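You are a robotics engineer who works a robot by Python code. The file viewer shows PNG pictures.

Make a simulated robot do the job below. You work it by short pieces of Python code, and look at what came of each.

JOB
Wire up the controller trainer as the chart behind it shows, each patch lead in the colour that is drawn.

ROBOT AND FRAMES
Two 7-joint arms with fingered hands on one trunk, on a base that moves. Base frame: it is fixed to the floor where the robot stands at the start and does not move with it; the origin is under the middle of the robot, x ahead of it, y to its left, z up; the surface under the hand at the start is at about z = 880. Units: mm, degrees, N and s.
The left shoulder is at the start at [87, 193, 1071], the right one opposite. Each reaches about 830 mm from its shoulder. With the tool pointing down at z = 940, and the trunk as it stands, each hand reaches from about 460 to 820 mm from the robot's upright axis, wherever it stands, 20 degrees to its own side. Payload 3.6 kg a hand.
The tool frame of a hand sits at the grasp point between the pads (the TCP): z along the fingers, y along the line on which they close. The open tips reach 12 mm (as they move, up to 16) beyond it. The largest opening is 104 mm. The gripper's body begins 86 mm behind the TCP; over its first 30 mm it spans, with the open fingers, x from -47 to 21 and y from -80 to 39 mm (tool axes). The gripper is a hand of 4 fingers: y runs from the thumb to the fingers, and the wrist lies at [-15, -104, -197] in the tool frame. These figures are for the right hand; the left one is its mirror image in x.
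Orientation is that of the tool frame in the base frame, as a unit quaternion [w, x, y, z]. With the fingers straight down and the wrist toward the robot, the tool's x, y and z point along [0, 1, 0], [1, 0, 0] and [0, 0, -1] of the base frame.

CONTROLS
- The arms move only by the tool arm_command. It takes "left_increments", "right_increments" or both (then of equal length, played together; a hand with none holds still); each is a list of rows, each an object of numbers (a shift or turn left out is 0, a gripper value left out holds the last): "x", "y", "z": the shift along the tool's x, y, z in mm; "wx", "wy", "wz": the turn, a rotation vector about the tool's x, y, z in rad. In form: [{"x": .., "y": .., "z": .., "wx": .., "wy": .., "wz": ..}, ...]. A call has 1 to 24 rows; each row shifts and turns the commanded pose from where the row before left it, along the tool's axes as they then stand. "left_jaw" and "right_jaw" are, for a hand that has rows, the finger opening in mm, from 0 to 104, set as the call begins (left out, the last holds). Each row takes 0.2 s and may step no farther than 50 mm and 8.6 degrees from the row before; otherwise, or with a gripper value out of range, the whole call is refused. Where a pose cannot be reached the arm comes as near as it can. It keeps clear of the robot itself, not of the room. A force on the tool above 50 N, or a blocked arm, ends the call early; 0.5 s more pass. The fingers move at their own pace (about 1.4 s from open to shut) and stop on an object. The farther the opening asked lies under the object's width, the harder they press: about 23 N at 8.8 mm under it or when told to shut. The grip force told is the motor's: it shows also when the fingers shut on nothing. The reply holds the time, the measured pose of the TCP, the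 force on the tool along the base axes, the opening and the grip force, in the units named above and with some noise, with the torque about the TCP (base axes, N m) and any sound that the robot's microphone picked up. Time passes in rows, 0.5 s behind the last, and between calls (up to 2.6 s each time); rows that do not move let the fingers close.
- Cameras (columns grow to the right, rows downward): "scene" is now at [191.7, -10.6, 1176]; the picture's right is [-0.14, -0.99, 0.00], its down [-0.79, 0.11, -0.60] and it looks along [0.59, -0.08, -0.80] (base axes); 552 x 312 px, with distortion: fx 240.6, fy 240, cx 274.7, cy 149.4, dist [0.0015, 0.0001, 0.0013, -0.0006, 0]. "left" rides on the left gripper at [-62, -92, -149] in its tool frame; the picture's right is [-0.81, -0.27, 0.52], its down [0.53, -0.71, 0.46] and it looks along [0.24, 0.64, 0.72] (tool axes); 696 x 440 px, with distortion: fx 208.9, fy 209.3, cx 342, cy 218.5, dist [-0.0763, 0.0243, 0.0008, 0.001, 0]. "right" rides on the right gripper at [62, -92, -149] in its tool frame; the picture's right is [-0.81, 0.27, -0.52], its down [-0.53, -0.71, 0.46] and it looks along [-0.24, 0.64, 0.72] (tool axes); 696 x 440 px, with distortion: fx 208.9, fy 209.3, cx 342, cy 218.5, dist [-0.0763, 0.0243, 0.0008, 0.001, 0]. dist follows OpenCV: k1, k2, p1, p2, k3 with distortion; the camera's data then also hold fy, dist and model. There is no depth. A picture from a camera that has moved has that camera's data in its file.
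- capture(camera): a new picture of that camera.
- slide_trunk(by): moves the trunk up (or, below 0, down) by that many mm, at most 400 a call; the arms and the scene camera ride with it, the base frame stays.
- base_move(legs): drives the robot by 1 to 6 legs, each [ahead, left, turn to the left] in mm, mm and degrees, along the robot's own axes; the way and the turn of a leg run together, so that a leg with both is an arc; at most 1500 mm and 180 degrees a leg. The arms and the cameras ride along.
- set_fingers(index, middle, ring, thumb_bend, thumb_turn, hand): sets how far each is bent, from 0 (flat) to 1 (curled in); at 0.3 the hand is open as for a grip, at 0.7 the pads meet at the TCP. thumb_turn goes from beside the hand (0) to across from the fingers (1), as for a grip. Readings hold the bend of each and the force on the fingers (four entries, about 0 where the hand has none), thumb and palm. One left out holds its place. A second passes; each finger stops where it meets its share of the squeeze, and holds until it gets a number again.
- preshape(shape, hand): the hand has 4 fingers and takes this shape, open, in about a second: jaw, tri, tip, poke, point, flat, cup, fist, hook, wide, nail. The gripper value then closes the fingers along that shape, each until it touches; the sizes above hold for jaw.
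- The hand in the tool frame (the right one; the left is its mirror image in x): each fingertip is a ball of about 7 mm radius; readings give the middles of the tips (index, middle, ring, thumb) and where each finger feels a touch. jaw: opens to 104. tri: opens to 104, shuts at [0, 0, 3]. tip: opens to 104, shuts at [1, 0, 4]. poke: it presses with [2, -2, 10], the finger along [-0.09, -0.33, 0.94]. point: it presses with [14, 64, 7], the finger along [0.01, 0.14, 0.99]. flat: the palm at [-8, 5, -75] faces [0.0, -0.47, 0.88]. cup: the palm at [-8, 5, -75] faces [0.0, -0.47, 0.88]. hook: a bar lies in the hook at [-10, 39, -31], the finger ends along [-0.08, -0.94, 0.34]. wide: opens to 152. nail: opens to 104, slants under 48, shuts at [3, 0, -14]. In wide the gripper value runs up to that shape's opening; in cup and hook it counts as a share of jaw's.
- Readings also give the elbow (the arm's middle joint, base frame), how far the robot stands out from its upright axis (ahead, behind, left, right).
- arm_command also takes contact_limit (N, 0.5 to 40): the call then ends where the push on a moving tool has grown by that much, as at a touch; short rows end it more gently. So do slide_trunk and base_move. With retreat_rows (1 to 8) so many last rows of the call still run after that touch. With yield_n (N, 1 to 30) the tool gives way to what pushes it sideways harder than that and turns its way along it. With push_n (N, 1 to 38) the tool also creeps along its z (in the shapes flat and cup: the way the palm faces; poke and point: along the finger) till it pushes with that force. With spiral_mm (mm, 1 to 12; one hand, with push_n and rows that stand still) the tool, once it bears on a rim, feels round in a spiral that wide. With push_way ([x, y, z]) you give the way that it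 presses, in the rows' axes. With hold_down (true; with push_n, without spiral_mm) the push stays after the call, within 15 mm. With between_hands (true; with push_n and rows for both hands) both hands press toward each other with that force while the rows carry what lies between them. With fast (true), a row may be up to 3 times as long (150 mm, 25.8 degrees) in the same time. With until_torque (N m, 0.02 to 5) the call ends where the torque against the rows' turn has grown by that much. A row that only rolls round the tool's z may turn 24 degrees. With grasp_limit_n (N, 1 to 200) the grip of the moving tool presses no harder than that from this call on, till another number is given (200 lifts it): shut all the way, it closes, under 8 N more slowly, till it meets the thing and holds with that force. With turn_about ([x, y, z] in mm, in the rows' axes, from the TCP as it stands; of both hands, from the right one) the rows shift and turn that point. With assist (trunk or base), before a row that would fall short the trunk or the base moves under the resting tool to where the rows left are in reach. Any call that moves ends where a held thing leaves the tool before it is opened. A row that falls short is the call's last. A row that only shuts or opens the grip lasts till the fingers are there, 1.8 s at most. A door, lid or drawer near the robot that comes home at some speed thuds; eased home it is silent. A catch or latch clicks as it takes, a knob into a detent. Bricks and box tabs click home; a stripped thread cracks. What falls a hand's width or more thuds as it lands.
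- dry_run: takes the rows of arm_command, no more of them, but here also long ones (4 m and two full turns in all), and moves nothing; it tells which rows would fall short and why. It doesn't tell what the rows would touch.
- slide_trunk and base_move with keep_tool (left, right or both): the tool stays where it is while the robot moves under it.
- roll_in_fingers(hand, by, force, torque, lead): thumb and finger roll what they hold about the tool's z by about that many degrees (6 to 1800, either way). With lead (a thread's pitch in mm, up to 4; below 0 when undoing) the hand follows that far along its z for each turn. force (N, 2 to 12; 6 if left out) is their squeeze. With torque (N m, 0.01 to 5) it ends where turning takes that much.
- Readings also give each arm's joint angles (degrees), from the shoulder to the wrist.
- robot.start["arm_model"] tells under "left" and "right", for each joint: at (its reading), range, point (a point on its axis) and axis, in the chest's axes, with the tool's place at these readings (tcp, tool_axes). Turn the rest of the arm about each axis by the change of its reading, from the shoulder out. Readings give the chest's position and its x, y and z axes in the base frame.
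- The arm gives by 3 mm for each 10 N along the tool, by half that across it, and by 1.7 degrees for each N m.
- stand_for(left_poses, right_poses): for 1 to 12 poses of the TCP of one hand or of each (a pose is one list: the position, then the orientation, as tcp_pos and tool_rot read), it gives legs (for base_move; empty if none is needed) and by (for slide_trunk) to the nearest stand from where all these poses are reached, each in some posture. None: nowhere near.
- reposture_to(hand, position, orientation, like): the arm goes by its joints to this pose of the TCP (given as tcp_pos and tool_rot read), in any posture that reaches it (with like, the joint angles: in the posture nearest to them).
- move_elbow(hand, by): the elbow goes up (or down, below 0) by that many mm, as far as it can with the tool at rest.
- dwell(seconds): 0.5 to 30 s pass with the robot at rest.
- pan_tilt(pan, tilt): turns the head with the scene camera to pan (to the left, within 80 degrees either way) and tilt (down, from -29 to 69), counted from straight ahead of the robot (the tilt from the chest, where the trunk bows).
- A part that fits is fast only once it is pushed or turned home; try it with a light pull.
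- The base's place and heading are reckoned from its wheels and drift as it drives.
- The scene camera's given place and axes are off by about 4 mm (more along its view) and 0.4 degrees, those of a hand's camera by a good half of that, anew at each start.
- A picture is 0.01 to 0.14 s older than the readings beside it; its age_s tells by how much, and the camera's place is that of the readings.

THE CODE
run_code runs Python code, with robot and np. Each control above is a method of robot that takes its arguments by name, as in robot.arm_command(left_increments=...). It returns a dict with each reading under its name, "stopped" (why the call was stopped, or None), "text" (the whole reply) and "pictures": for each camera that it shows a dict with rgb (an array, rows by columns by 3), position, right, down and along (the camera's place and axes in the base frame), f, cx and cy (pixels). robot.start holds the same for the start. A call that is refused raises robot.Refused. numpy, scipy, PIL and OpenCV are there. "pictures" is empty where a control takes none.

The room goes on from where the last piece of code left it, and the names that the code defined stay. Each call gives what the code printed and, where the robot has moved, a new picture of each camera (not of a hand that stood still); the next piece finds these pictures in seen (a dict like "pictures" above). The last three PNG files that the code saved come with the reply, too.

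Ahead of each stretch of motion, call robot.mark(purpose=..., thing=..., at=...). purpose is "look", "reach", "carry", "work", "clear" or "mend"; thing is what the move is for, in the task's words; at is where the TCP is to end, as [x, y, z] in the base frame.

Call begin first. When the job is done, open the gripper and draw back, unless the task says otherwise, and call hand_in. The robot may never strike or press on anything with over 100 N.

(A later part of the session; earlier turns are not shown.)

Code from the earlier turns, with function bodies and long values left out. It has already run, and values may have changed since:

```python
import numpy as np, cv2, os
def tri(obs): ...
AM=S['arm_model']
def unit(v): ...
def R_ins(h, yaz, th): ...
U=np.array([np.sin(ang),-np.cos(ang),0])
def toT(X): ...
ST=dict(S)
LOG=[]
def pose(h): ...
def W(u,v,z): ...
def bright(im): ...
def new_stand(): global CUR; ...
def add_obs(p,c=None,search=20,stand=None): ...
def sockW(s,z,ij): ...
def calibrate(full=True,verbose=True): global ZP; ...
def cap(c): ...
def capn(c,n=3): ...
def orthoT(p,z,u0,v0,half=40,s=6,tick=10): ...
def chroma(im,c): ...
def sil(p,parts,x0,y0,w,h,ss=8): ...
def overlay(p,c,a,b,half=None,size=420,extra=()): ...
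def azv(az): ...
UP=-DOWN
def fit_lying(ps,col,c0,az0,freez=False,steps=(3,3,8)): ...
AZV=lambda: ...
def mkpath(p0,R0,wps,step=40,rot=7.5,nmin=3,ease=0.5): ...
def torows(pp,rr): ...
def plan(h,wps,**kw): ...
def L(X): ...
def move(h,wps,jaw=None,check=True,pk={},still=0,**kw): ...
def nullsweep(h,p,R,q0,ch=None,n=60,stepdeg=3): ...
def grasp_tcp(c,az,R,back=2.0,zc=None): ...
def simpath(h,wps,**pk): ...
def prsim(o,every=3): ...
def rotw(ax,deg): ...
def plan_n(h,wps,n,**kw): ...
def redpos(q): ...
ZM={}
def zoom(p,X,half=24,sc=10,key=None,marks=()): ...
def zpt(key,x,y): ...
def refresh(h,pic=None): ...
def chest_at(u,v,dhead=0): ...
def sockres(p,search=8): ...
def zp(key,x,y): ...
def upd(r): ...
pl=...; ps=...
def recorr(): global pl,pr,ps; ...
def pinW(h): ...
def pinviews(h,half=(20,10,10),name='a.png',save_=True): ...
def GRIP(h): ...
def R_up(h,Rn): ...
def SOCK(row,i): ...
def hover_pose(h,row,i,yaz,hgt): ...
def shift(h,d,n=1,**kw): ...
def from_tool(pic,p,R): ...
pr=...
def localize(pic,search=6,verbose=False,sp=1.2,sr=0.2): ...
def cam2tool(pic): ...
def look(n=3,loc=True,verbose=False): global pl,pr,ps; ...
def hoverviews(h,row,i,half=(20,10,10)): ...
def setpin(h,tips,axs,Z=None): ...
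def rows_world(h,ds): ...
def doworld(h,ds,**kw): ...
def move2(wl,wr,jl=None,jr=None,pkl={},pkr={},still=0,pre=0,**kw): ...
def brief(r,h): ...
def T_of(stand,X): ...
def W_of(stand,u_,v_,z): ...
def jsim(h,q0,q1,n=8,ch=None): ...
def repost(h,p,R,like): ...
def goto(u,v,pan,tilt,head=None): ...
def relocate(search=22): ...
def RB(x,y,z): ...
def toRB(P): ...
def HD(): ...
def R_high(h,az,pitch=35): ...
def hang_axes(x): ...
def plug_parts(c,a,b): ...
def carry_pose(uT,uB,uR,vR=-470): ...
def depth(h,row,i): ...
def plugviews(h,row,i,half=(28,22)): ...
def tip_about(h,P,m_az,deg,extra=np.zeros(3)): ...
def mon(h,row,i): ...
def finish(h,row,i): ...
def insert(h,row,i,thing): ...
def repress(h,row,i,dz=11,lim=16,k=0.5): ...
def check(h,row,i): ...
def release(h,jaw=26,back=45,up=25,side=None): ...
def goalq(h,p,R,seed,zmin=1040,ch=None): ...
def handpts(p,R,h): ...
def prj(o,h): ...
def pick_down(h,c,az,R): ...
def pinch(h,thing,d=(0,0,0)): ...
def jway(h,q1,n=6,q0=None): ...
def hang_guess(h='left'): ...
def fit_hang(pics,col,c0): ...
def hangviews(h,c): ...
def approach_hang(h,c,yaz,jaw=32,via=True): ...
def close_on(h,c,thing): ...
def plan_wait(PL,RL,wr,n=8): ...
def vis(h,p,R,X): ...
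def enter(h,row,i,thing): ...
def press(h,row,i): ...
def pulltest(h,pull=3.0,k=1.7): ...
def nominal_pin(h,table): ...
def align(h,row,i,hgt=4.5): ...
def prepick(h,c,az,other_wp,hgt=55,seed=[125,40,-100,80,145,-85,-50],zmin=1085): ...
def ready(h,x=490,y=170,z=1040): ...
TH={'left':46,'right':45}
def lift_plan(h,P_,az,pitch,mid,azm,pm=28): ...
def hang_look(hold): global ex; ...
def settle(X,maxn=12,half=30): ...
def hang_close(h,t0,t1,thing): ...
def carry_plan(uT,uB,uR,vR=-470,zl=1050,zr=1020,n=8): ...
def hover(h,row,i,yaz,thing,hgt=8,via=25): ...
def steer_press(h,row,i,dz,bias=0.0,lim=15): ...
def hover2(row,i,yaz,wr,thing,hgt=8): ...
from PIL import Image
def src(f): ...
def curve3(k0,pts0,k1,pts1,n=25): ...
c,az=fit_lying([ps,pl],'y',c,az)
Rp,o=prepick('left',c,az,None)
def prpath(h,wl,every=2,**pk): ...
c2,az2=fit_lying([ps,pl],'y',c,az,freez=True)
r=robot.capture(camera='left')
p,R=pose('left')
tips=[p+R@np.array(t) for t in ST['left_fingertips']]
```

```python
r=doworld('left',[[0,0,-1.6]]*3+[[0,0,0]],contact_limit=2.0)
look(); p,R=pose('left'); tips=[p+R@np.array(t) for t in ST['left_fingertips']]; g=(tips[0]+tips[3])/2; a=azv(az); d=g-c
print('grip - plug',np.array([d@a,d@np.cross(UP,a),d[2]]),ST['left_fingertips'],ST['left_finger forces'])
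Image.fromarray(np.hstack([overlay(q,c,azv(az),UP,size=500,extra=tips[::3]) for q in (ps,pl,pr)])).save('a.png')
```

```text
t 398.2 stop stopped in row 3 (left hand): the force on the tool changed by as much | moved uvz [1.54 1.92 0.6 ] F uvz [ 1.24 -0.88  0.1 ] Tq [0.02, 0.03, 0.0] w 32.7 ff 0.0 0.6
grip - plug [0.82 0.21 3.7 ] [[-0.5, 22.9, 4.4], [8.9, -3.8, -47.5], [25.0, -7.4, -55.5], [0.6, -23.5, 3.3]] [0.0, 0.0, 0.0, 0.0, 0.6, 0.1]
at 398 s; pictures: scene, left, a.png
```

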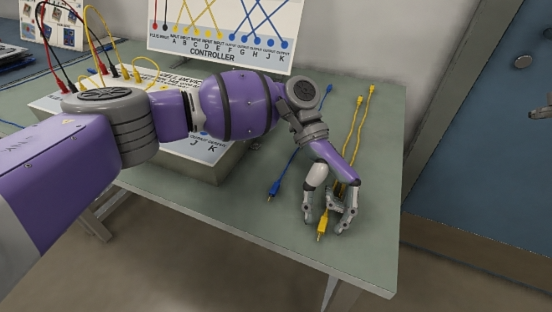

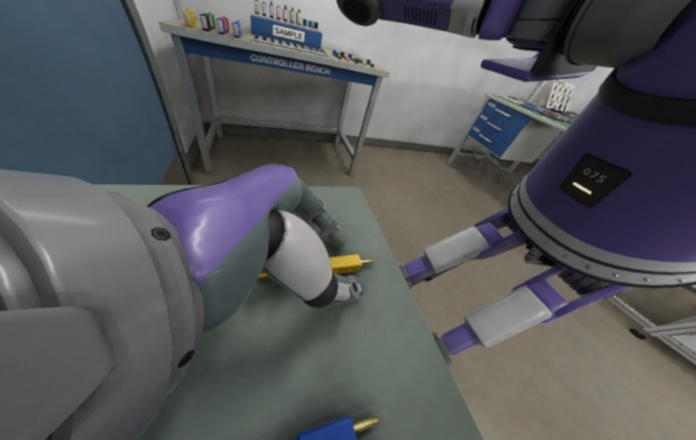

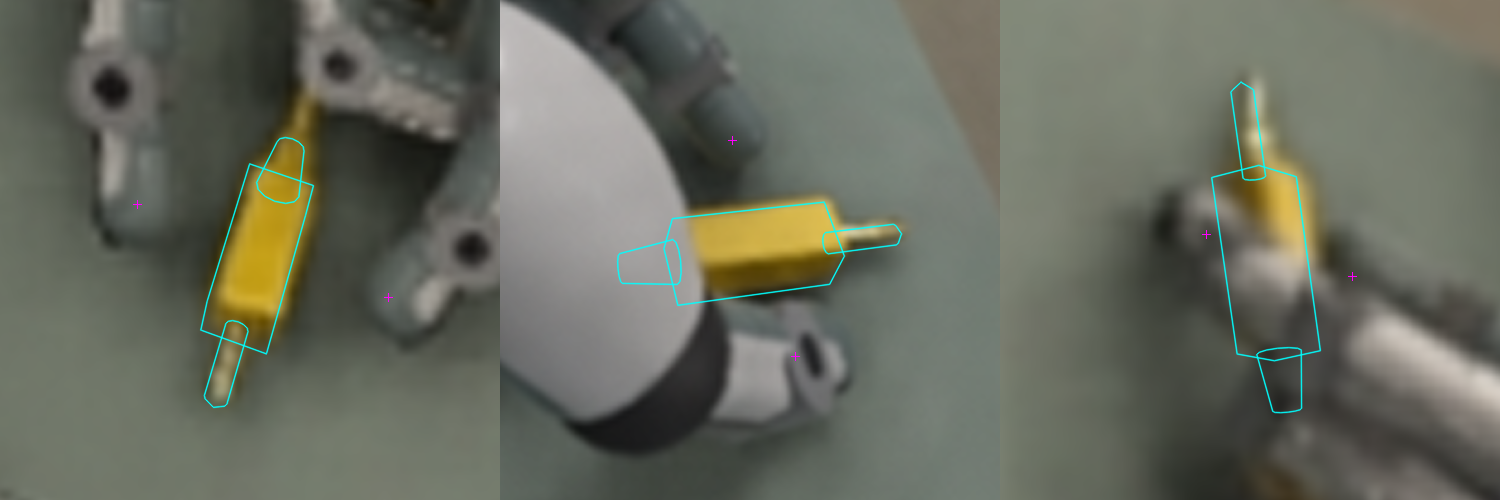

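```python
r=pinch('left','third yellow lead: near plug',d=[0,0,-0.6])
TH['left']=45; nominal_pin('left',True); look(); pinviews('left',half=(20,20,20))
x,y,hd=ST['robot x, y, heading']
for P in [RB(560,-110,1385),RB(560,0,1385),RB(560,60,1385)]:
    print(toT(P))
w=lift_plan('left',RB(560,-60,1385),-65,35,RB(540,0,1150),-115)
```

```text
left t 400.8 stop: None | T [725.3 -79.  831.9] F [-0.4, -0.2, 1.3] w 7.3 ff 10.0 q [109  30 -86  76 134 -84 -35] elbowT [ 436. -156.  999.]
[[-2.0, 10.1, 3.2], [9.4, -3.6, -56.7], [25.3, -4.5, -65.3], [-1.2, -12.1, 2.7]] [10.0, 0.1, 0.0, 0.0, 11.1, 0.0]
[ 864.42   58.68 1385.  ]
[ 754.48   55.29 1385.  ]
[ 694.5    53.44 1385.  ]
[114.  35. -82.  82. 140. -83. -24.] e 0.0 0.0 elbow [ 413. -163. 1029.] wrist [ 594.   63. 1031.]
[119.  42. -77.  85. 148. -67.  -2.] e 0.0 0.0 elbow [ 381. -182. 1058.] wrist [ 543.   54. 1103.]
[131.  46. -80.  91. 146. -44.  27.] e 0.0 0.0 elbow [ 364. -199. 1106.] wrist [ 535.   23. 1182.]
[ 167.   44. -106.  101.  113.  -20.   90.] e 0.0 0.0 elbow [ 376. -247. 1233.] wrist [ 587.  -59. 1294.]
[167.  29. -83.  91.  70. -56. 138.] e 0.0 0.0 elbow [ 448. -221. 1271.] wrist [ 686. -125. 1404.]
19 every row is in reach
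left fingertips at the last pose, as now bent (base frame): [[702.0, -849.0, 1386.0], [653.0, -808.0, 1387.0], [645.0, -802.0, 1372.0], [684.0, -862.0, 1386.0]]
at 401 s; pictures: scene, left, a.png
```

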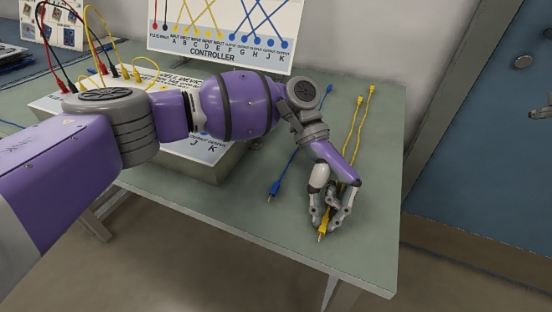

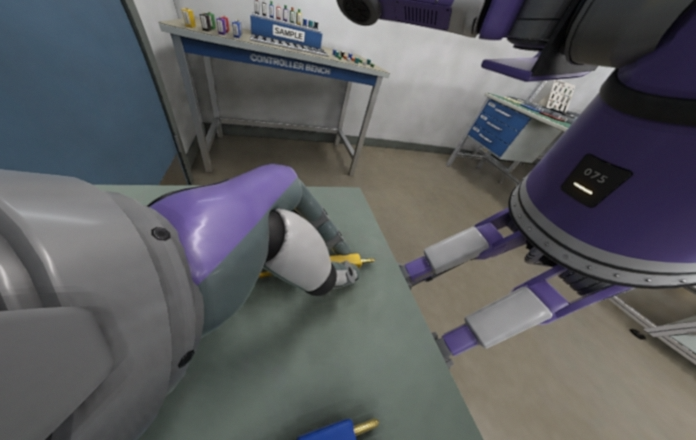

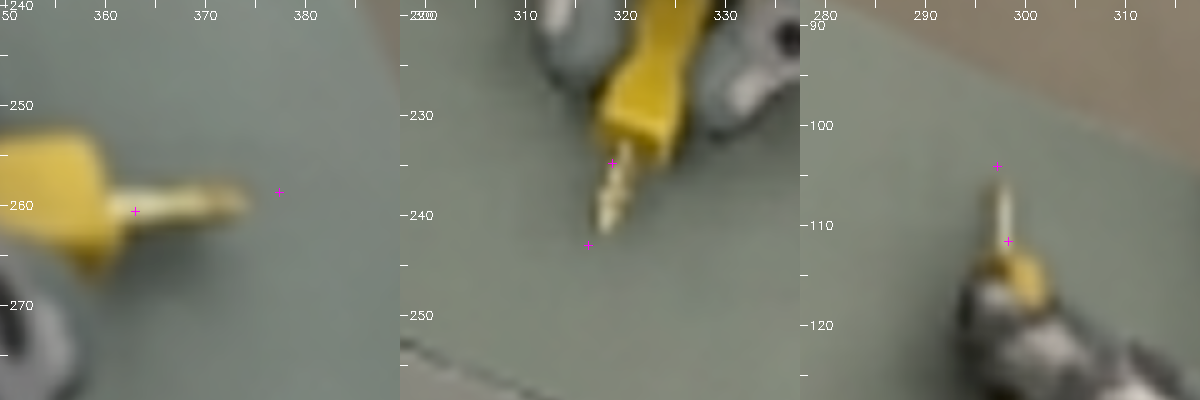

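```python
print(np.array(AM['left']['range']).T)
Ph=RB(555,-70,1385); Rh=R_high('left',-65,35)
ns=nullsweep('left',Ph,Rh,[150,35,-80,95,90,-40,100])
for q,pts in ns[::4]: print(np.round(q),toRB(pts[3]).round())
p,R=pose('left')
w=[(p+[0,0,50],R),(W(712,-25,1080),R_high('left',-140,18)),(W(722,25,1270),R_high('left',-100,30)),(Ph,Rh)]
prpath('left',w,every=2,step=35)
rows=plan('left',w,step=35); print(len(rows),robot.dry_run(left_increments=rows[:24])['text'][:300])
```

```text
[[ -66.  -23. -147.    2. -164. -115. -172.]
 [ 170.  147.  147.  144.  164.  115.  172.]]
[ 127.  -20.   -2.   92.    8. -102.   88.] [ 375.   82. 1116.]
[128.  -9. -14.  92.  21. -99. 100.] [ 388.  135. 1124.]
[132.   2. -25.  92.  33. -93. 111.] [ 390.  188. 1143.]
[138.  11. -38.  92.  44. -85. 120.] [ 379.  235. 1171.]
[147.  19. -52.  92.  54. -76. 128.] [ 357.  273. 1205.]
[157.  25. -68.  92.  62. -66. 135.] [ 327.  298. 1241.]
[168.  27. -83.  92.  70. -56. 140.] [ 292.  309. 1276.]
[110  31 -85  77 135 -85 -33] e 0 tcp [723. -79. 848.] kn [772. -35. 869.] cam [629. -19. 997.] elb [ 434. -155. 1006.] wr [615.  69. 976.]
[115  35 -82  82 140 -84 -23] e 0 tcp [722. -76. 916.] kn [765. -25. 936.] cam [ 618.  -21. 1060.] elb [ 413. -162. 1032.] wr [ 594.   64. 1034.]
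[118  41 -79  84 146 -79 -11] e 0 tcp [716. -58. 982.] kn [745.   3. 998.] cam [ 596.  -15. 1117.] elb [ 388. -177. 1052.] wr [ 554.   59. 1082.]
[123  45 -77  85 149 -73   1] e 0 tcp [ 712.  -35. 1048.] kn [ 726.   32. 1058.] cam [ 578.   -8. 1174.] elb [ 371. -190. 1074.] wr [ 522.   50. 1131.]
[129  49 -77  88 150 -63  16] e 0 tcp [ 714.  -16. 1115.] kn [ 711.   52. 1121.] cam [ 570.  -15. 1233.] elb [ 355. -207. 1098.] wr [ 505.   26. 1183.]
[137  52 -78  92 146 -51  32] e 0 tcp [ 717.    1. 1185.] kn [ 698.   67. 1187.] cam [ 570.  -29. 1293.] elb [ 344. -224. 1128.] wr [ 500.   -7. 1238.]
[149  52 -84  95 138 -41  52] e 0 tcp [ 721.   19. 1250.] kn [ 686.   78. 1249.] cam [ 577.  -43. 1351.] elb [ 342. -241. 1165.] wr [ 508.  -40. 1290.]
[166  49 -97  97 122 -32  80] e 0 tcp [ 734.   35. 1305.] kn [ 686.   84. 1301.] cam [ 606.  -60. 1400.] elb [ 355. -262. 1219.] wr [ 541.  -74. 1336.]
[167  39 -88  97  85 -42 123] e 0 tcp [ 780.   46. 1353.] kn [ 721.   81. 1348.] cam [ 677.  -79. 1443.] elb [ 397. -241. 1249.] wr [ 620. -108. 1377.]
[167  27 -82  92  69 -57 139] e 0 tcp [ 825.   52. 1385.] kn [ 760.   76. 1378.] cam [ 745.  -91. 1472.] elb [ 454. -219. 1273.] wr [ 696. -130. 1404.]
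19 every row is in reach
left fingertips at the last pose, as now bent (base frame): [[699.0, -860.0, 1386.0], [650.0, -819.0, 1387.0], [643.0, -813.0, 1372.0], [682.0, -873.0, 1386.0]]
at 401 s; pictures: scene
```

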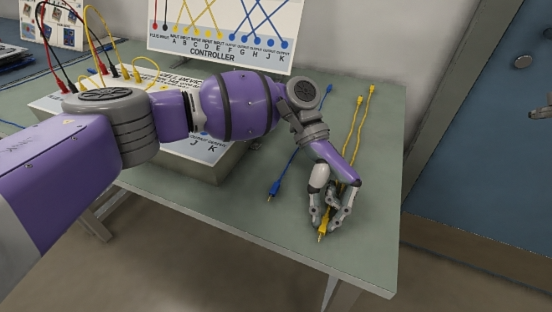

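```python
wr=[(RB(490,-150,990),R_ins('right',HD()+115,46))]
prpath('right',wr)
robot.mark(purpose="carry", thing="third yellow lead: lift", at=L(Ph))
r=move2(w,wr,jr=32,pkl=dict(step=33))
r=upd(robot.pan_tilt(pan=0,tilt=30))
print(ST['left_fingertips'],ST['left_finger forces'])
hang_look('left')
```

```text
[ 112   52  -51   76  118  -86 -106] e 0 tcp [ 975.  102. 1008.] kn [ 941.   61. 1052.] cam [1128.   27. 1081.] elb [1187. -198. 1047.] wr [1124.   57. 1168.]
[105  61 -49 100 119 -72 -96] e 0 tcp [941.  46. 999.] kn [ 906.    5. 1042.] cam [1092.  -38. 1065.] elb [1221. -242. 1034.] wr [1092.  -12. 1153.]
[100  69 -48 119 115 -59 -87] e 0 tcp [907. -10. 990.] kn [ 872.  -52. 1032.] cam [1056. -103. 1049.] elb [1243. -280. 1036.] wr [1059.  -81. 1138.]
left t 405.2 stop: None | T [ 824.5   50.4 1386.1] F [-0.2, 0.2, -0.2] w 6.3 ff 13.0 q [161  26 -73  92  65 -63 137] elbowT [ 456. -200. 1255.]
   err [-2.06 -0.38  1.1 ]
right t 405.2 stop: None | T [903.6 -10.4 988.2] F [-0.8, 0.0, 0.0] w 30.2 ff 0.0 q [100  69 -48 120 114 -58 -86] elbowT [1243. -278. 1037.]
   err [-0.99  2.8  -1.8 ]
[[-1.9, 8.3, 3.6], [9.2, -2.2, -59.3], [25.8, -3.9, -65.4], [-2.3, -11.8, 2.6]] [9.6, 0.1, 0.1, 0.1, 9.7, 0.0]
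settle [98, 100, 104, 64, 2] 425.2
at 425 s; pictures: scene, right, left, a.png
```

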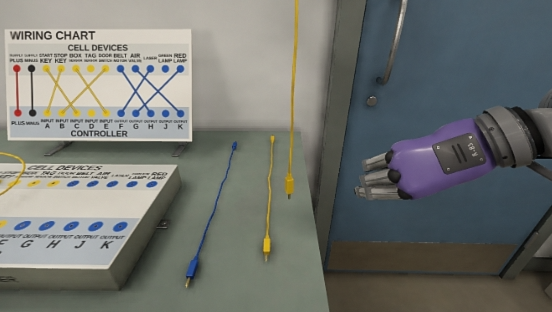

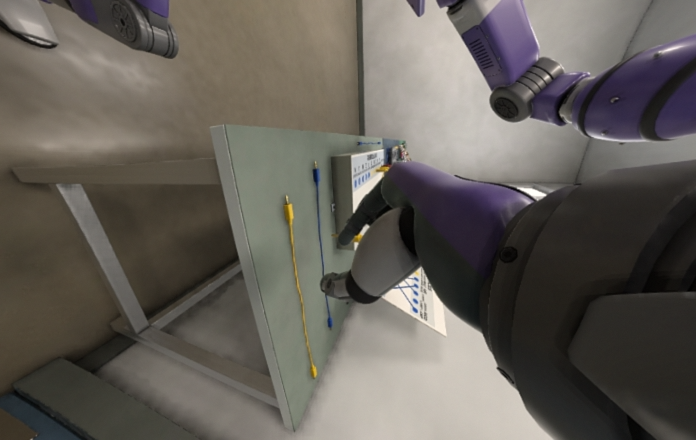

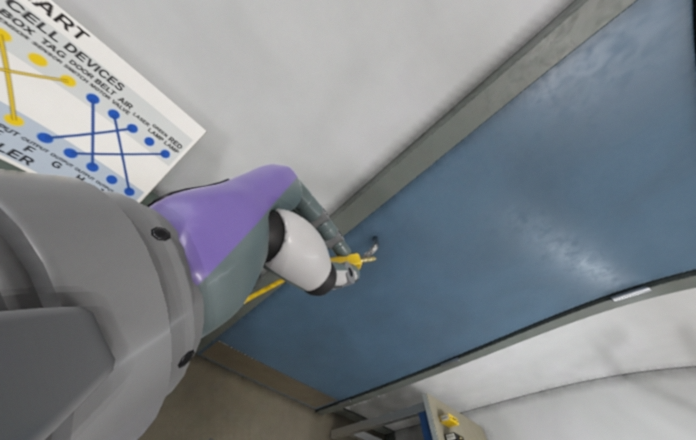

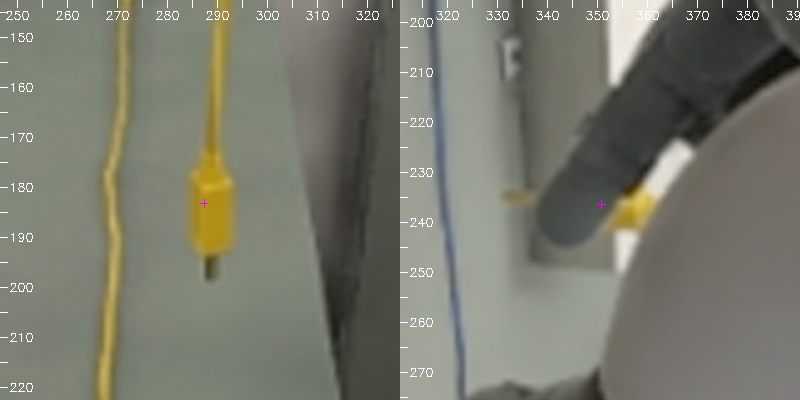

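```python
tip,res=tri([zpt(0,210,281),zpt(1,502,197)]); c=tip+[0,0,31]; print(toRB(c),res)
robot.mark(purpose="reach", thing="third yellow lead: hanging plug", at=L(c))
r=approach_hang('right',c,HD()+115)
```

```text
[531.2  -26.98 957.17] [array([ 0. , -0.7]), array([-0.6, -0.5])]
right t 427.1 stop: None | T [782.6  25.3 961.3] F [-0.3, 0.0, -0.4] w 30.2 ff 0.0 q [104  47 -58 115  93 -55 -69] elbowT [1168. -185. 1008.]
   err [-0.11 -0.54  0.2 ] deg 0.41
settle [9] 428.6
at 429 s; pictures: scene, right, a.png
```

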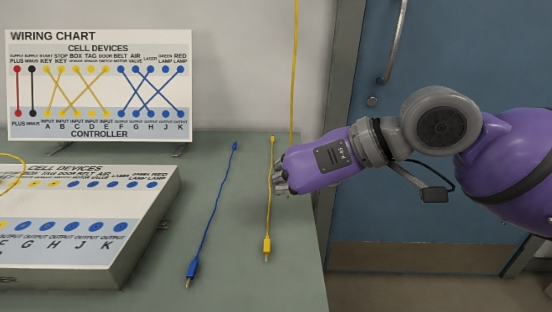

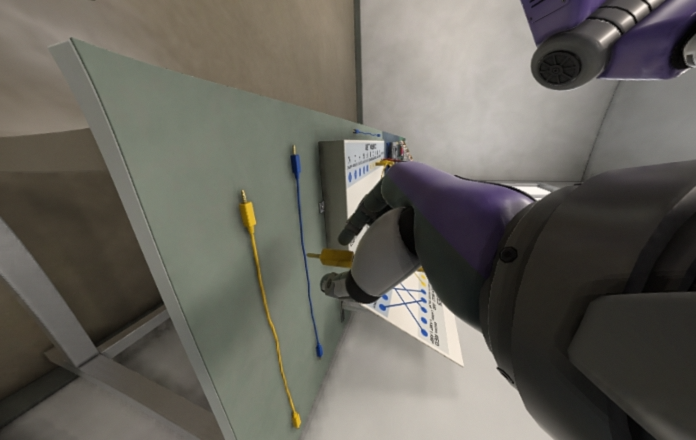

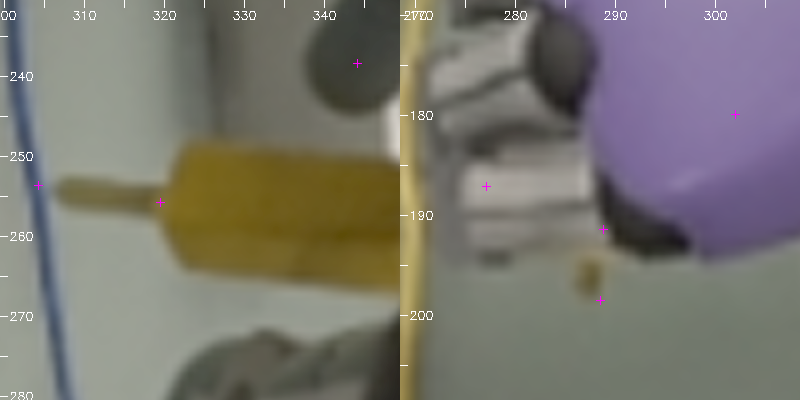

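```python
TH['right']=46
hang_close('right',(54,191),(588,296),'third yellow lead: hanging plug')
print(ST['right_finger forces'])
```

```text
[array([-0.5, -0.4]), array([-0. , -0.3])] plug - grip (e,y,z) [ 3.2   2.6  -2.89]
right t 430.2 stop: None | T [778.4  27.7 959. ] F [-0.3, -0.8, 0.2] w 3.3 ff 23.0 q [104  46 -58 114  92 -55 -69] elbowT [1161. -184. 1009.]
[[1.8, 7.9, 3.8], [-10.4, -3.1, -52.5], [-24.6, -6.9, -60.1], [0.2, -12.2, 3.4]]
[23.0, 0.1, 0.1, 0.0, 23.0, 0.1]
at 430 s; pictures: scene, right, a.png
```

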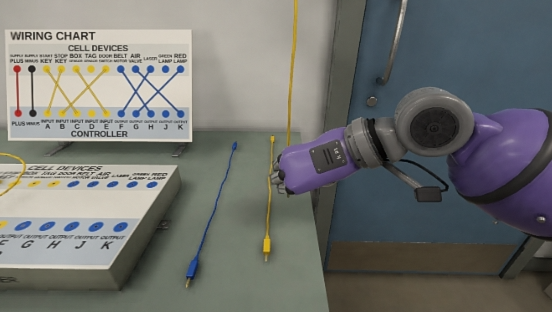

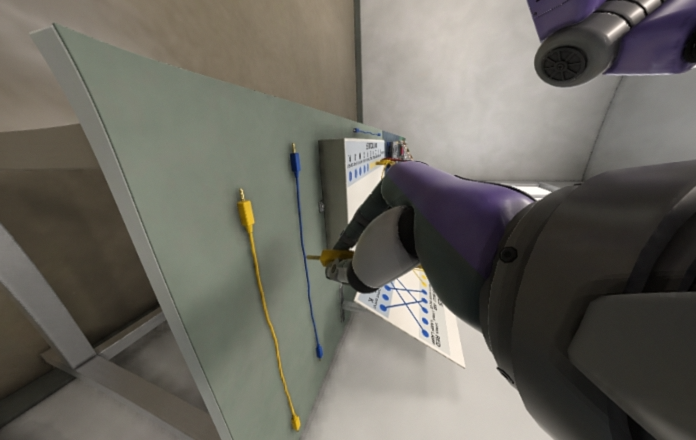

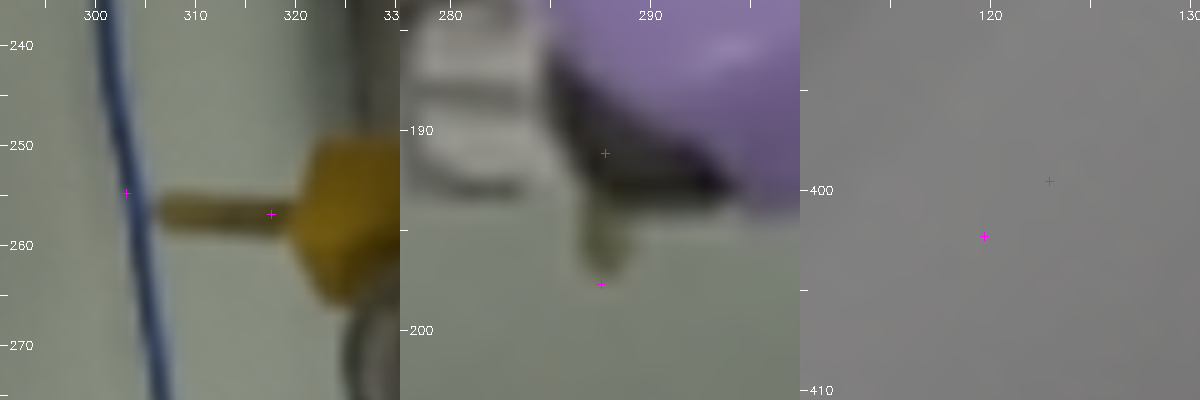

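```python
setpin('right',[(155,211),(604,277),None],[(290,217),None,None])
wl,wr=carry_plan(176,264,130)
prpath('left',wl,every=3)
```

```text
right tip T [780.88  32.68 927.32] [array([-0.1, -0.1]), array([-0. , -1.3])] axis uv [1.5 4.7] plane res [-0.2] tool (array([21.95, -2.88, 25.3 ]), array([ 0.67, -0.06,  0.74])) dir from grip [ 0.69 -0.02  0.72]
L [ 553.  -70. 1386.] R [532. -23. 959.] d 430 qR [104.  46. -58. 114.  92. -55. -69.] qL [161.  26. -73.  92.  65. -62. 137.]
L [ 539.  -92. 1327.] R [540. -31. 962.] d 370 qR [106.  46. -60. 111.  96. -56. -73.] qL [156.  27. -73.  97.  68. -62. 116.]
L [ 522. -106. 1270.] R [548. -39. 966.] d 312 qR [109.  47. -62. 108. 100. -56. -76.] qL [152.  27. -72. 101.  70. -61.  95.]
L [ 503. -113. 1218.] R [555. -47. 971.] d 260 qR [112.  47. -64. 106. 104. -57. -80.] qL [148.  27. -71. 105.  72. -60.  74.]
L [ 482. -115. 1172.] R [562. -55. 978.] d 217 qR [114.  47. -66. 103. 108. -58. -83.] qL [144.  27. -70. 109.  75. -59.  52.]
L [ 462. -114. 1132.] R [569. -64. 986.] d 187 qR [117.  48. -68. 100. 111. -58. -87.] qL [140.  27. -69. 113.  77. -59.  31.]
L [ 442. -114. 1098.] R [576. -73. 996.] d 173 qR [119.  48. -70.  97. 115. -59. -90.] qL [136.  27. -69. 117.  80. -58.  10.]
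L [ 421. -115. 1071.] R [ 583.  -82. 1007.] d 177 qR [122.  49. -72.  94. 119. -60. -93.] qL [132.  27. -68. 121.  82. -57. -11.]
L [ 398. -119. 1050.] R [ 590.  -91. 1020.] d 196 qR [125.  49. -74.  92. 123. -61. -97.] qL [128.  27. -67. 126.  85. -57. -32.]
[160  27 -74  93  66 -62 134] e 0 tcp [ 827.   48. 1377.] kn [ 763.   73. 1373.] cam [ 748.  -95. 1465.] elb [ 455. -200. 1254.] wr [ 695. -131. 1400.]
[159  27 -77  97  70 -58 115] e 0 tcp [ 850.   36. 1319.] kn [ 793.   69. 1339.] cam [ 780. -105. 1419.] elb [ 453. -196. 1247.] wr [ 704. -126. 1372.]
[158  28 -79 101  74 -55  94] e 0 tcp [ 863.   18. 1264.] kn [ 822.   57. 1303.] cam [ 799. -123. 1367.] elb [ 449. -193. 1240.] wr [ 710. -124. 1345.]
[156  29 -82 105  77 -52  74] e 0 tcp [ 869.   -1. 1213.] kn [ 850.   38. 1266.] cam [ 805. -144. 1313.] elb [ 446. -189. 1233.] wr [ 716. -125. 1317.]
[155  29 -84 110  80 -48  53] e 0 tcp [ 872.  -21. 1167.] kn [ 875.   10. 1229.] cam [ 799. -164. 1261.] elb [ 444. -186. 1225.] wr [ 720. -129. 1291.]
[153  30 -85 114  84 -45  31] e 0 tcp [ 872.  -41. 1128.] kn [ 894.  -25. 1191.] cam [ 782. -180. 1213.] elb [ 441. -182. 1216.] wr [ 722. -134. 1265.]
[151  30 -86 118  87 -43  10] e 0 tcp [ 872.  -62. 1095.] kn [ 907.  -66. 1154.] cam [ 760. -189. 1171.] elb [ 439. -178. 1205.] wr [ 724. -142. 1241.]
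[148  31 -86 122  89 -40 -13] e 0 tcp [ 875.  -83. 1068.] kn [ 912. -109. 1119.] cam [ 738. -190. 1135.] elb [ 436. -173. 1193.] wr [ 724. -152. 1218.]
[146  31 -86 126  92 -39 -32] e 0 tcp [ 878. -103. 1050.] kn [ 911. -146. 1092.] cam [ 724. -186. 1112.] elb [ 434. -169. 1182.] wr [ 723. -162. 1200.]
at 430 s; pictures: none, as the robot has not moved
```

```python
robot.mark(purpose="carry", thing="third yellow lead to BOX SENSOR and INPUT E", at=L(W(221,120,1020)))
r=move2(wl,wr,pkl=dict(step=40,rot=8))
if r is not None and not r['stopped']:
    goto(122,-470,-10,40)
```

```text
left t 435.3 stop: None | T [ 877.9 -103.8 1049.7] F [-0.1, -0.6, 0.1] w 7.1 ff 10.1 q [141  30 -80 125  90 -44 -32] elbowT [ 436. -157. 1160.]
   err [-0.9   0.29 -0.32]
right t 435.3 stop: None | T [ 844.5   85.6 1019.8] F [0.1, -0.6, -0.5] w 3.3 ff 22.9 q [112  45 -53  93 111 -70 -90] elbowT [1161. -174. 1039.]
   err [-2.33 -0.51 -0.23]
leg [ 44.5 649.2  -1.8] stopped None now [ 113.07 -466.65] 12.1 t 441.8
at 443 s; pictures: scene, right, left
```

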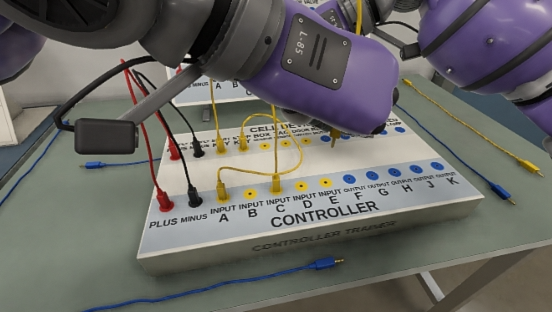

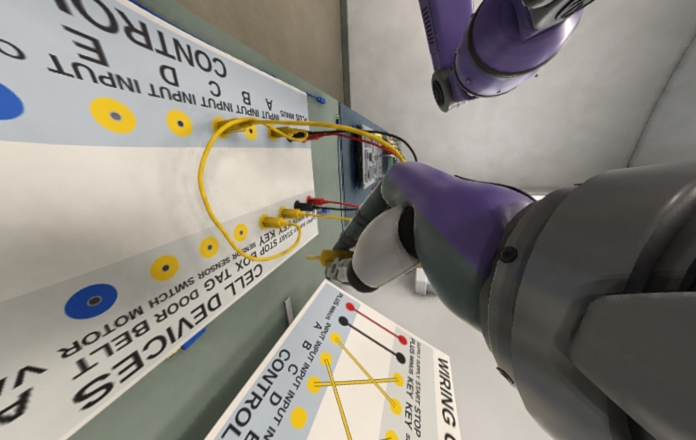

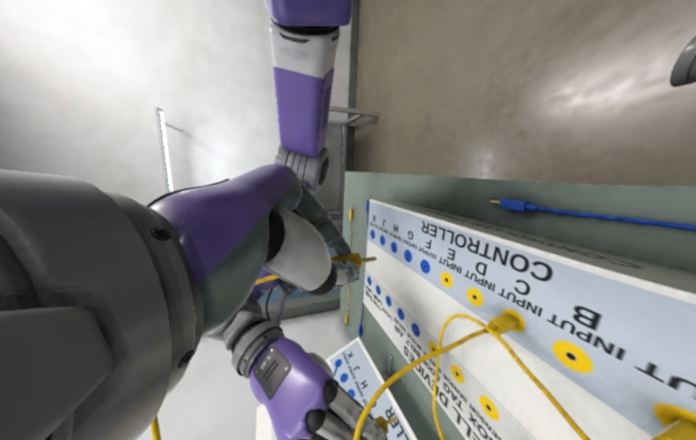

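```python
relocate(search=30)
pinviews('right',half=(20,10,20)); a1=np.array(Image.open('a.png')); ZR=dict(ZM)
pinviews('left',half=(20,10,20)); a2=np.array(Image.open('a.png')); ZL=dict(ZM)
Image.fromarray(np.vstack([a1,a2])).save('a.png')
```

```text
sockets seen [13, 6, 16] O [464.99 -67.3  880.88] ang 12.83 robot T [ 108.17 -467.68] heading rel -0.7 L [ 229.08  -65.55 1050.97] R [ 201.76  121.72 1020.35]
at 443 s; pictures: a.png
```

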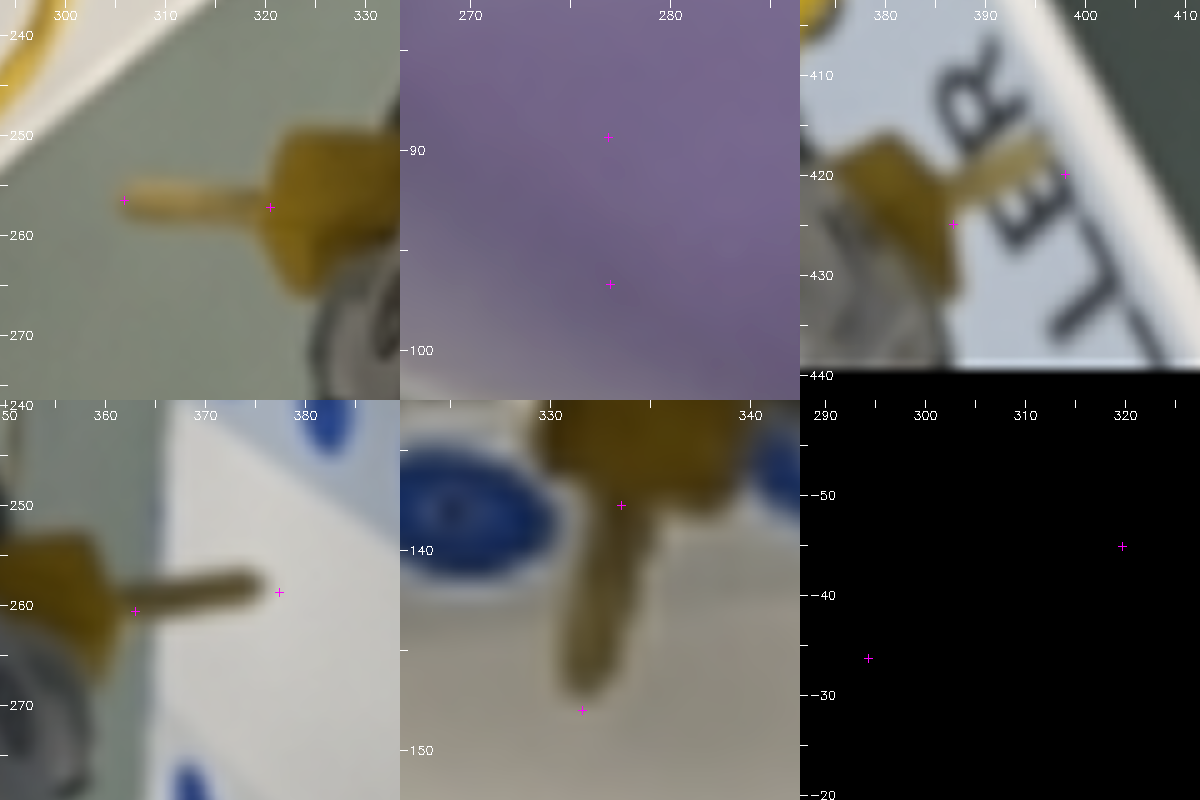

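```python
setpin('left',[(265,185),(583,300),None],[(120,203),(620,100),None],Z=ZL)
setpin('right',[(121,200),None,(1050,152)],[(260,209),None,(950,195)],Z=ZR)
hp,hR=hover_pose('right',1,4,120,8); prpath('right',[(hp+[0,0,25]+6*U,hR),(hp,hR)],step=22)
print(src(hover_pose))
```

```text
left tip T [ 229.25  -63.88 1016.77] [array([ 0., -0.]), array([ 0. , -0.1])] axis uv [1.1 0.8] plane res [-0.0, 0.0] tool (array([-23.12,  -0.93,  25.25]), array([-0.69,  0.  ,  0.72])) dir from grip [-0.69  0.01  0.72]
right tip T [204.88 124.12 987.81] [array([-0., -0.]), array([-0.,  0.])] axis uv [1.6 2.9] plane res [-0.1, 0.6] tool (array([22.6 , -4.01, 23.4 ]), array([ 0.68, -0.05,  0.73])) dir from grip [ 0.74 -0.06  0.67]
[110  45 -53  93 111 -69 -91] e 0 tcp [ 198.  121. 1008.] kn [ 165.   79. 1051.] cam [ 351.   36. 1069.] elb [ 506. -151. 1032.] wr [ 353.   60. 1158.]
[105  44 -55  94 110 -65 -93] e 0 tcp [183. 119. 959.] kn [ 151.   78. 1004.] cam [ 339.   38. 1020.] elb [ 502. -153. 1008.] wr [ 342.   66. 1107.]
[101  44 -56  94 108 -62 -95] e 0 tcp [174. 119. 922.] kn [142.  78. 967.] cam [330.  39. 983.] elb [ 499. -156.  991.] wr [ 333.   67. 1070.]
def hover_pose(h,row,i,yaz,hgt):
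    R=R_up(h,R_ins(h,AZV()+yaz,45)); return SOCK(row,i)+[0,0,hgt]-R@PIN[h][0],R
at 443 s; pictures: none, as the robot has not moved
```

```python
r=hover('right',1,4,120,'yellow plug to BOX SENSOR')
```

```text
right t 444.6 stop: None | T [173.8 119.9 920.2] F [-0.2, 0.7, -0.5] w 2.0 ff 22.5 q [100  43 -56  94 108 -62 -96] elbowT [ 497. -156.  988.]
   err [ 0.67  0.21 -1.38] deg 0.30
pin tip - socket (u,v,z) [0.01 1.54 7.74] axis [-0.1  0.2]
at 445 s; pictures: scene, right, a.png
```

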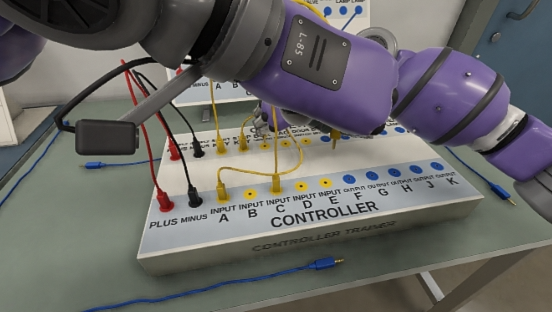

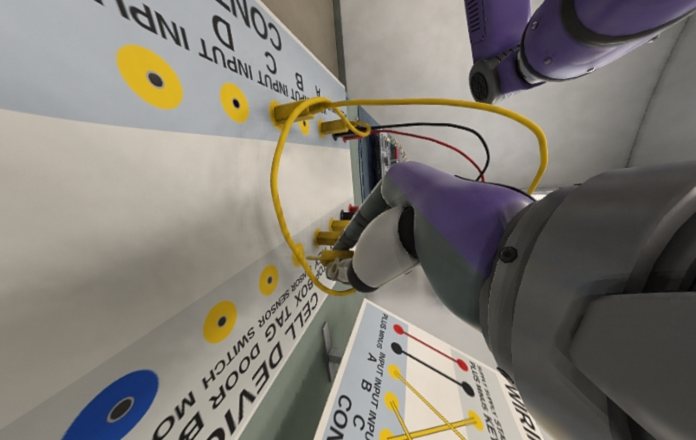

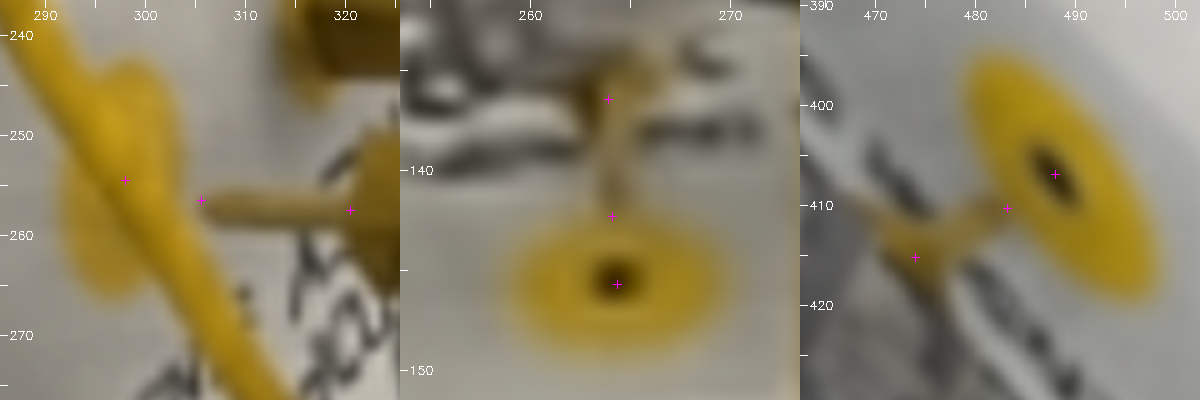

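```python
setpin('right',[(200,205),(612,216),(1012,205)],[(340,212),(612,110),(935,245)])
insert('right',1,4,'yellow plug into BOX SENSOR')
```

```text
right tip T [176.03 121.95 888.36] [array([-0.1, -0.1]), array([-0., -0.]), array([-0.5,  0.5])] axis uv [0.1 0.9] plane res [-0.2, 1.6, 0.3] tool (array([22.52, -4.25, 23.82]), array([ 0.68, -0.06,  0.73])) dir from grip [ 0.74 -0.06  0.67]
correct -0.03479770485649891 -1.9484995957340867 -7.475782235690872 tilt [0.12 0.85]
t 446.7 stop  | moved uvz [ -0.29  -2.19 -13.2 ] F uvz [-1.57  0.77  3.1 ] Tq [0.05, 0.01, 0.02] w 1.9 ff 23.0 22.2
pin tip - socket (u,v,z) [-0.25 -0.8  -5.76] axis [0.1 0.8]
   F(e,y,z) [1.5 1.  3.1] M(e,y) [0.02 0.02] idx [1.1 8.2 5.8] thumb [ -1.4 -12.5   3.3] grip [-2.3  1.7 23.9]
t 448.9 stop stopped in row 8 (right hand): the force on the tool changed by as muc | moved uvz [-0.91 -0.41 -4.6 ] F uvz [-1.09  0.15  3.5 ] Tq [0.07, 0.04, 0.0] w 2.0 ff 23.7 23.3
   F(e,y,z) [0.7 0.9 3.5] M(e,y) [0.07 0.  ] idx [2.2 9.6 5. ] thumb [ -2.9 -11.3   1.6] grip [-3.3 -0.5 19.7]
NO SNAP
at 449 s; pictures: scene, right, a.png
```

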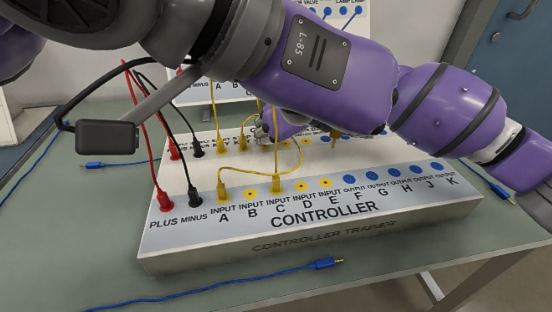

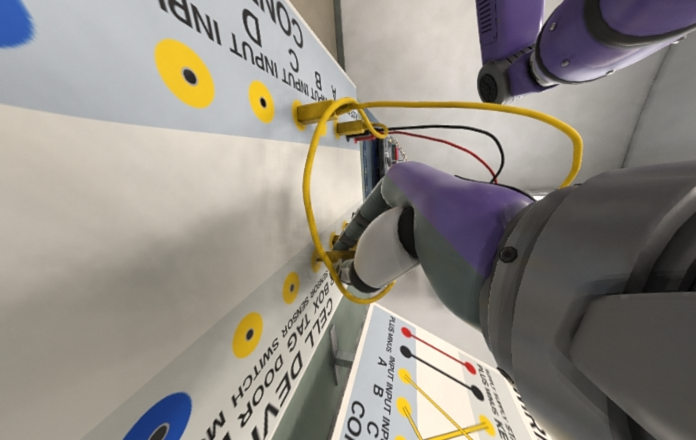

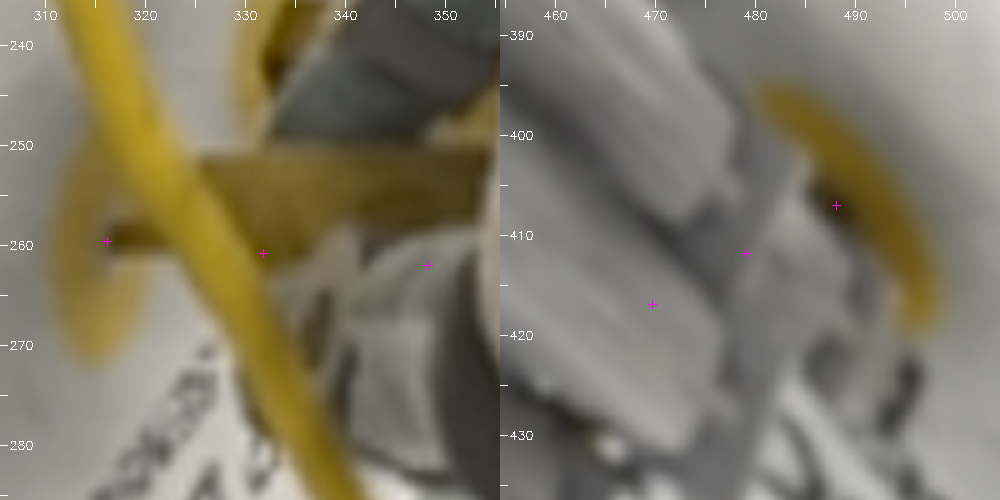

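```python
sn=steer_press('right',1,4,11,bias=2.0); print(sn)
if sn: check('right',1,4)
else: look(); plugviews('right',1,4)
```

```text
F(e,y,z) [0.7 0.9 3.5] M(e,y) [0.07 0.  ] idx [2.2 9.6 5. ] thumb [ -2.9 -11.3   1.6] grip [-3.3 -0.4 19.7]
t 450.7 stop  | moved uvz [ 1.44 -0.43 -3.9 ] F uvz [-0.84 -2.78 14.  ] Tq [0.15, 0.09, -0.01] w 2.0 ff 25.1 23.1
   F(e,y,z) [-1.9  2.1 14. ] M(e,y) [ 0.16 -0.06] idx [2.2 9.6 5. ] thumb [ -5.6 -10.6   1.1] grip [-2.6  0.1 17.2]
False
at 451 s; pictures: scene, right, a.png
```

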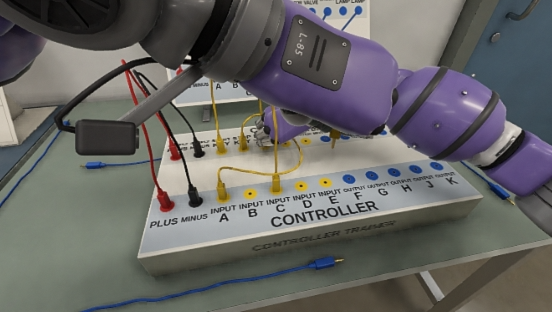

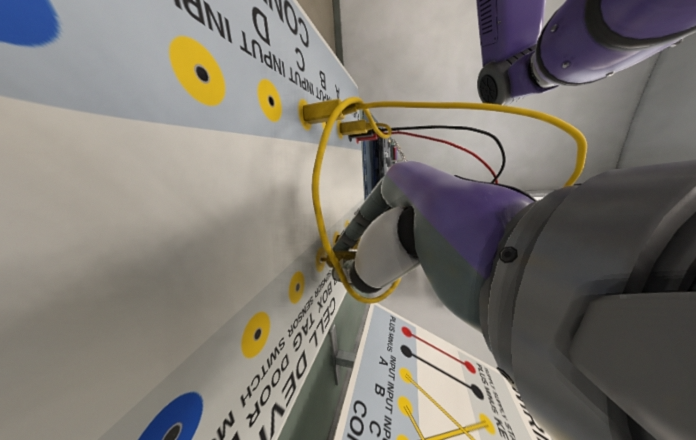

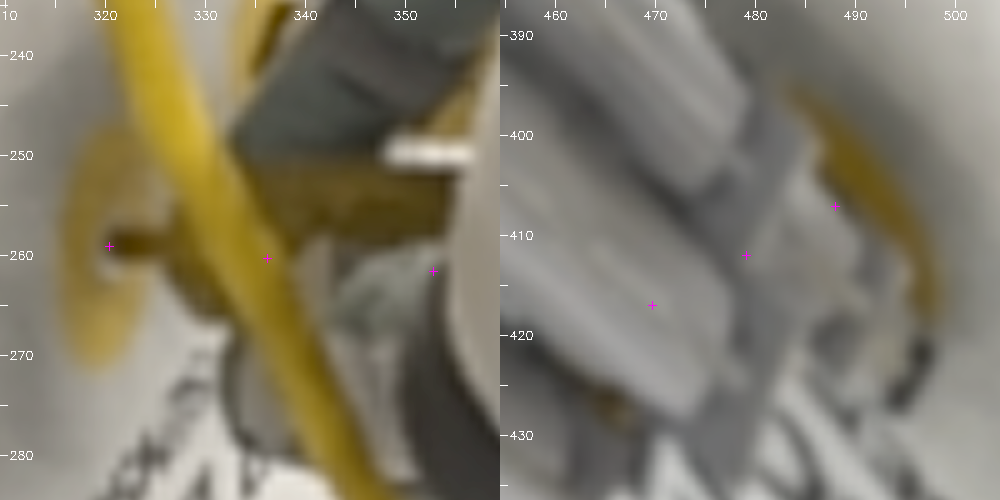

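```python
R=pose('right')[1]; y=unit(np.r_[R[:2,1],0]); e=unit(np.r_[R[:2,2],0])
r=doworld('right',[-1.3*y-0.3*e+[0,0,-0.8]]*3+[[0,0,0]]*2,contact_limit=12); mon('right',1,4)
look(); plugviews('right',1,4)
```

```text
t 452.0 stop  | moved uvz [ 2.93  1.59 -5.5 ] F uvz [-7.43 -4.26  9.2 ] Tq [0.15, 0.11, 0.02] w 1.8 ff 28.4 20.5
EXTRA ['heard: snap']
   F(e,y,z) [0.6 8.6 9.2] M(e,y) [ 0.03 -0.  ] idx [1.7 9.7 4.7] thumb [-5.6 -9.3  2.2] grip [-0.8  1.6 11.4]
at 452 s; pictures: scene, right, a.png
```

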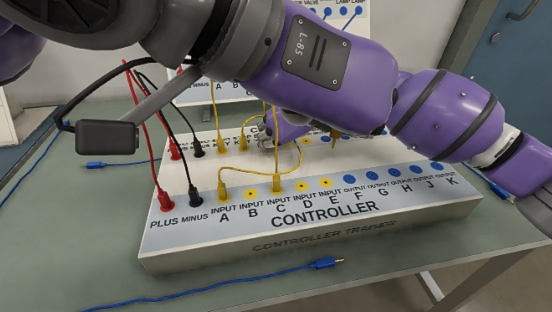

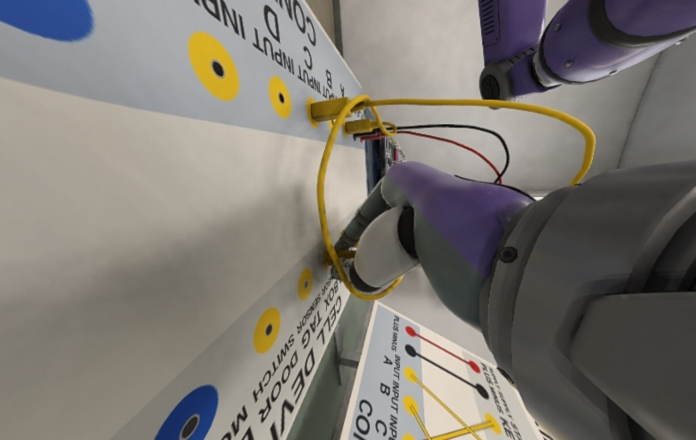

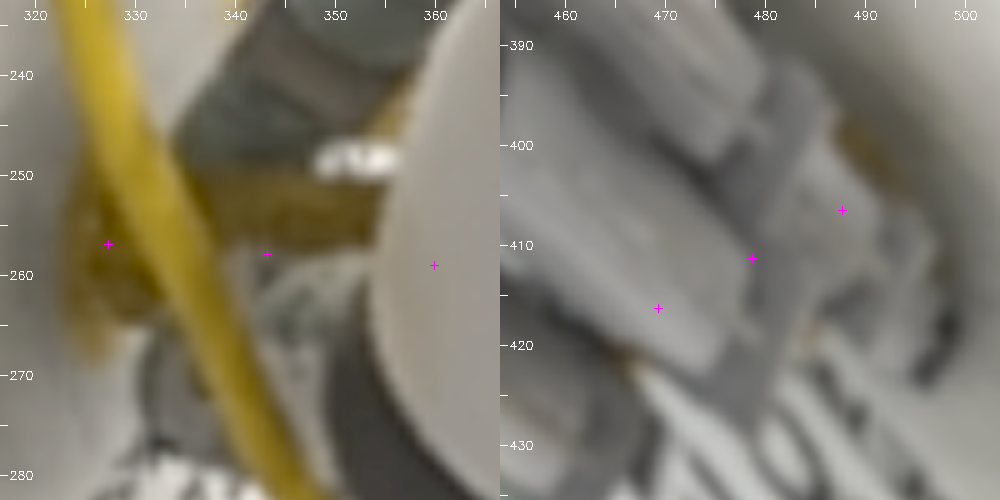

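```python
ok=check('right',1,4)
def press(h,row,i,bias=4.0):
    F=np.array(LOG[-1][h+'_ft_force']); lat=np.r_[F[:2]*0.3,0]; R=pose(h)[1]; y=unit(np.r_[R[:2,1],0])
    dz=16.3-depth(h,row,i)+7; n=int(np.ceil(dz/2.6)); w=np.r_[0.4,np.ones(n-1)]; w/=w.sum()
    rows=[np.array([0,0,-dz/n])-y*bias*k for k in w]; rows[0]=rows[0]+lat
    r=doworld(h,rows+[[0,0,0]]*2,contact_limit=17); F,M=mon(h,row,i)
    if 'snap' in r['text']: return True
    if F[2]>7:
        lat=np.cross(M,UP)/0.042; lat*=min(1,4/max(np.linalg.norm(lat),1e-6)); print('lat',lat@y)
        r=doworld(h,[lat/3+[0,0,-0.8]]*3+[[0,0,0]]*2,contact_limit=12); mon(h,row,i)
    return 'snap' in r['text']
R=pose('right')[1]; y=unit(np.r_[R[:2,1],0]); e=unit(np.r_[R[:2,2],0]); print(np.cross(0.16*e,UP)@y)
```

```text
t 453.1 stop  | moved uvz [-0.75 -0.14  0.7 ] F uvz [-4.46 -3.39 -1.2 ] Tq [0.07, 0.08, 0.02] w 1.9 ff 26.6 21.7
t 453.9 stop  | moved uvz [-0.12 -0.08  0.4 ] F uvz [-2.44 -1.7  -3.4 ] Tq [0.05, 0.05, 0.01] w 1.5 ff 25.5 21.9
depth 18.75193395666099
HOLDS
-0.1597029285070379
at 454 s; pictures: scene, a.png
```

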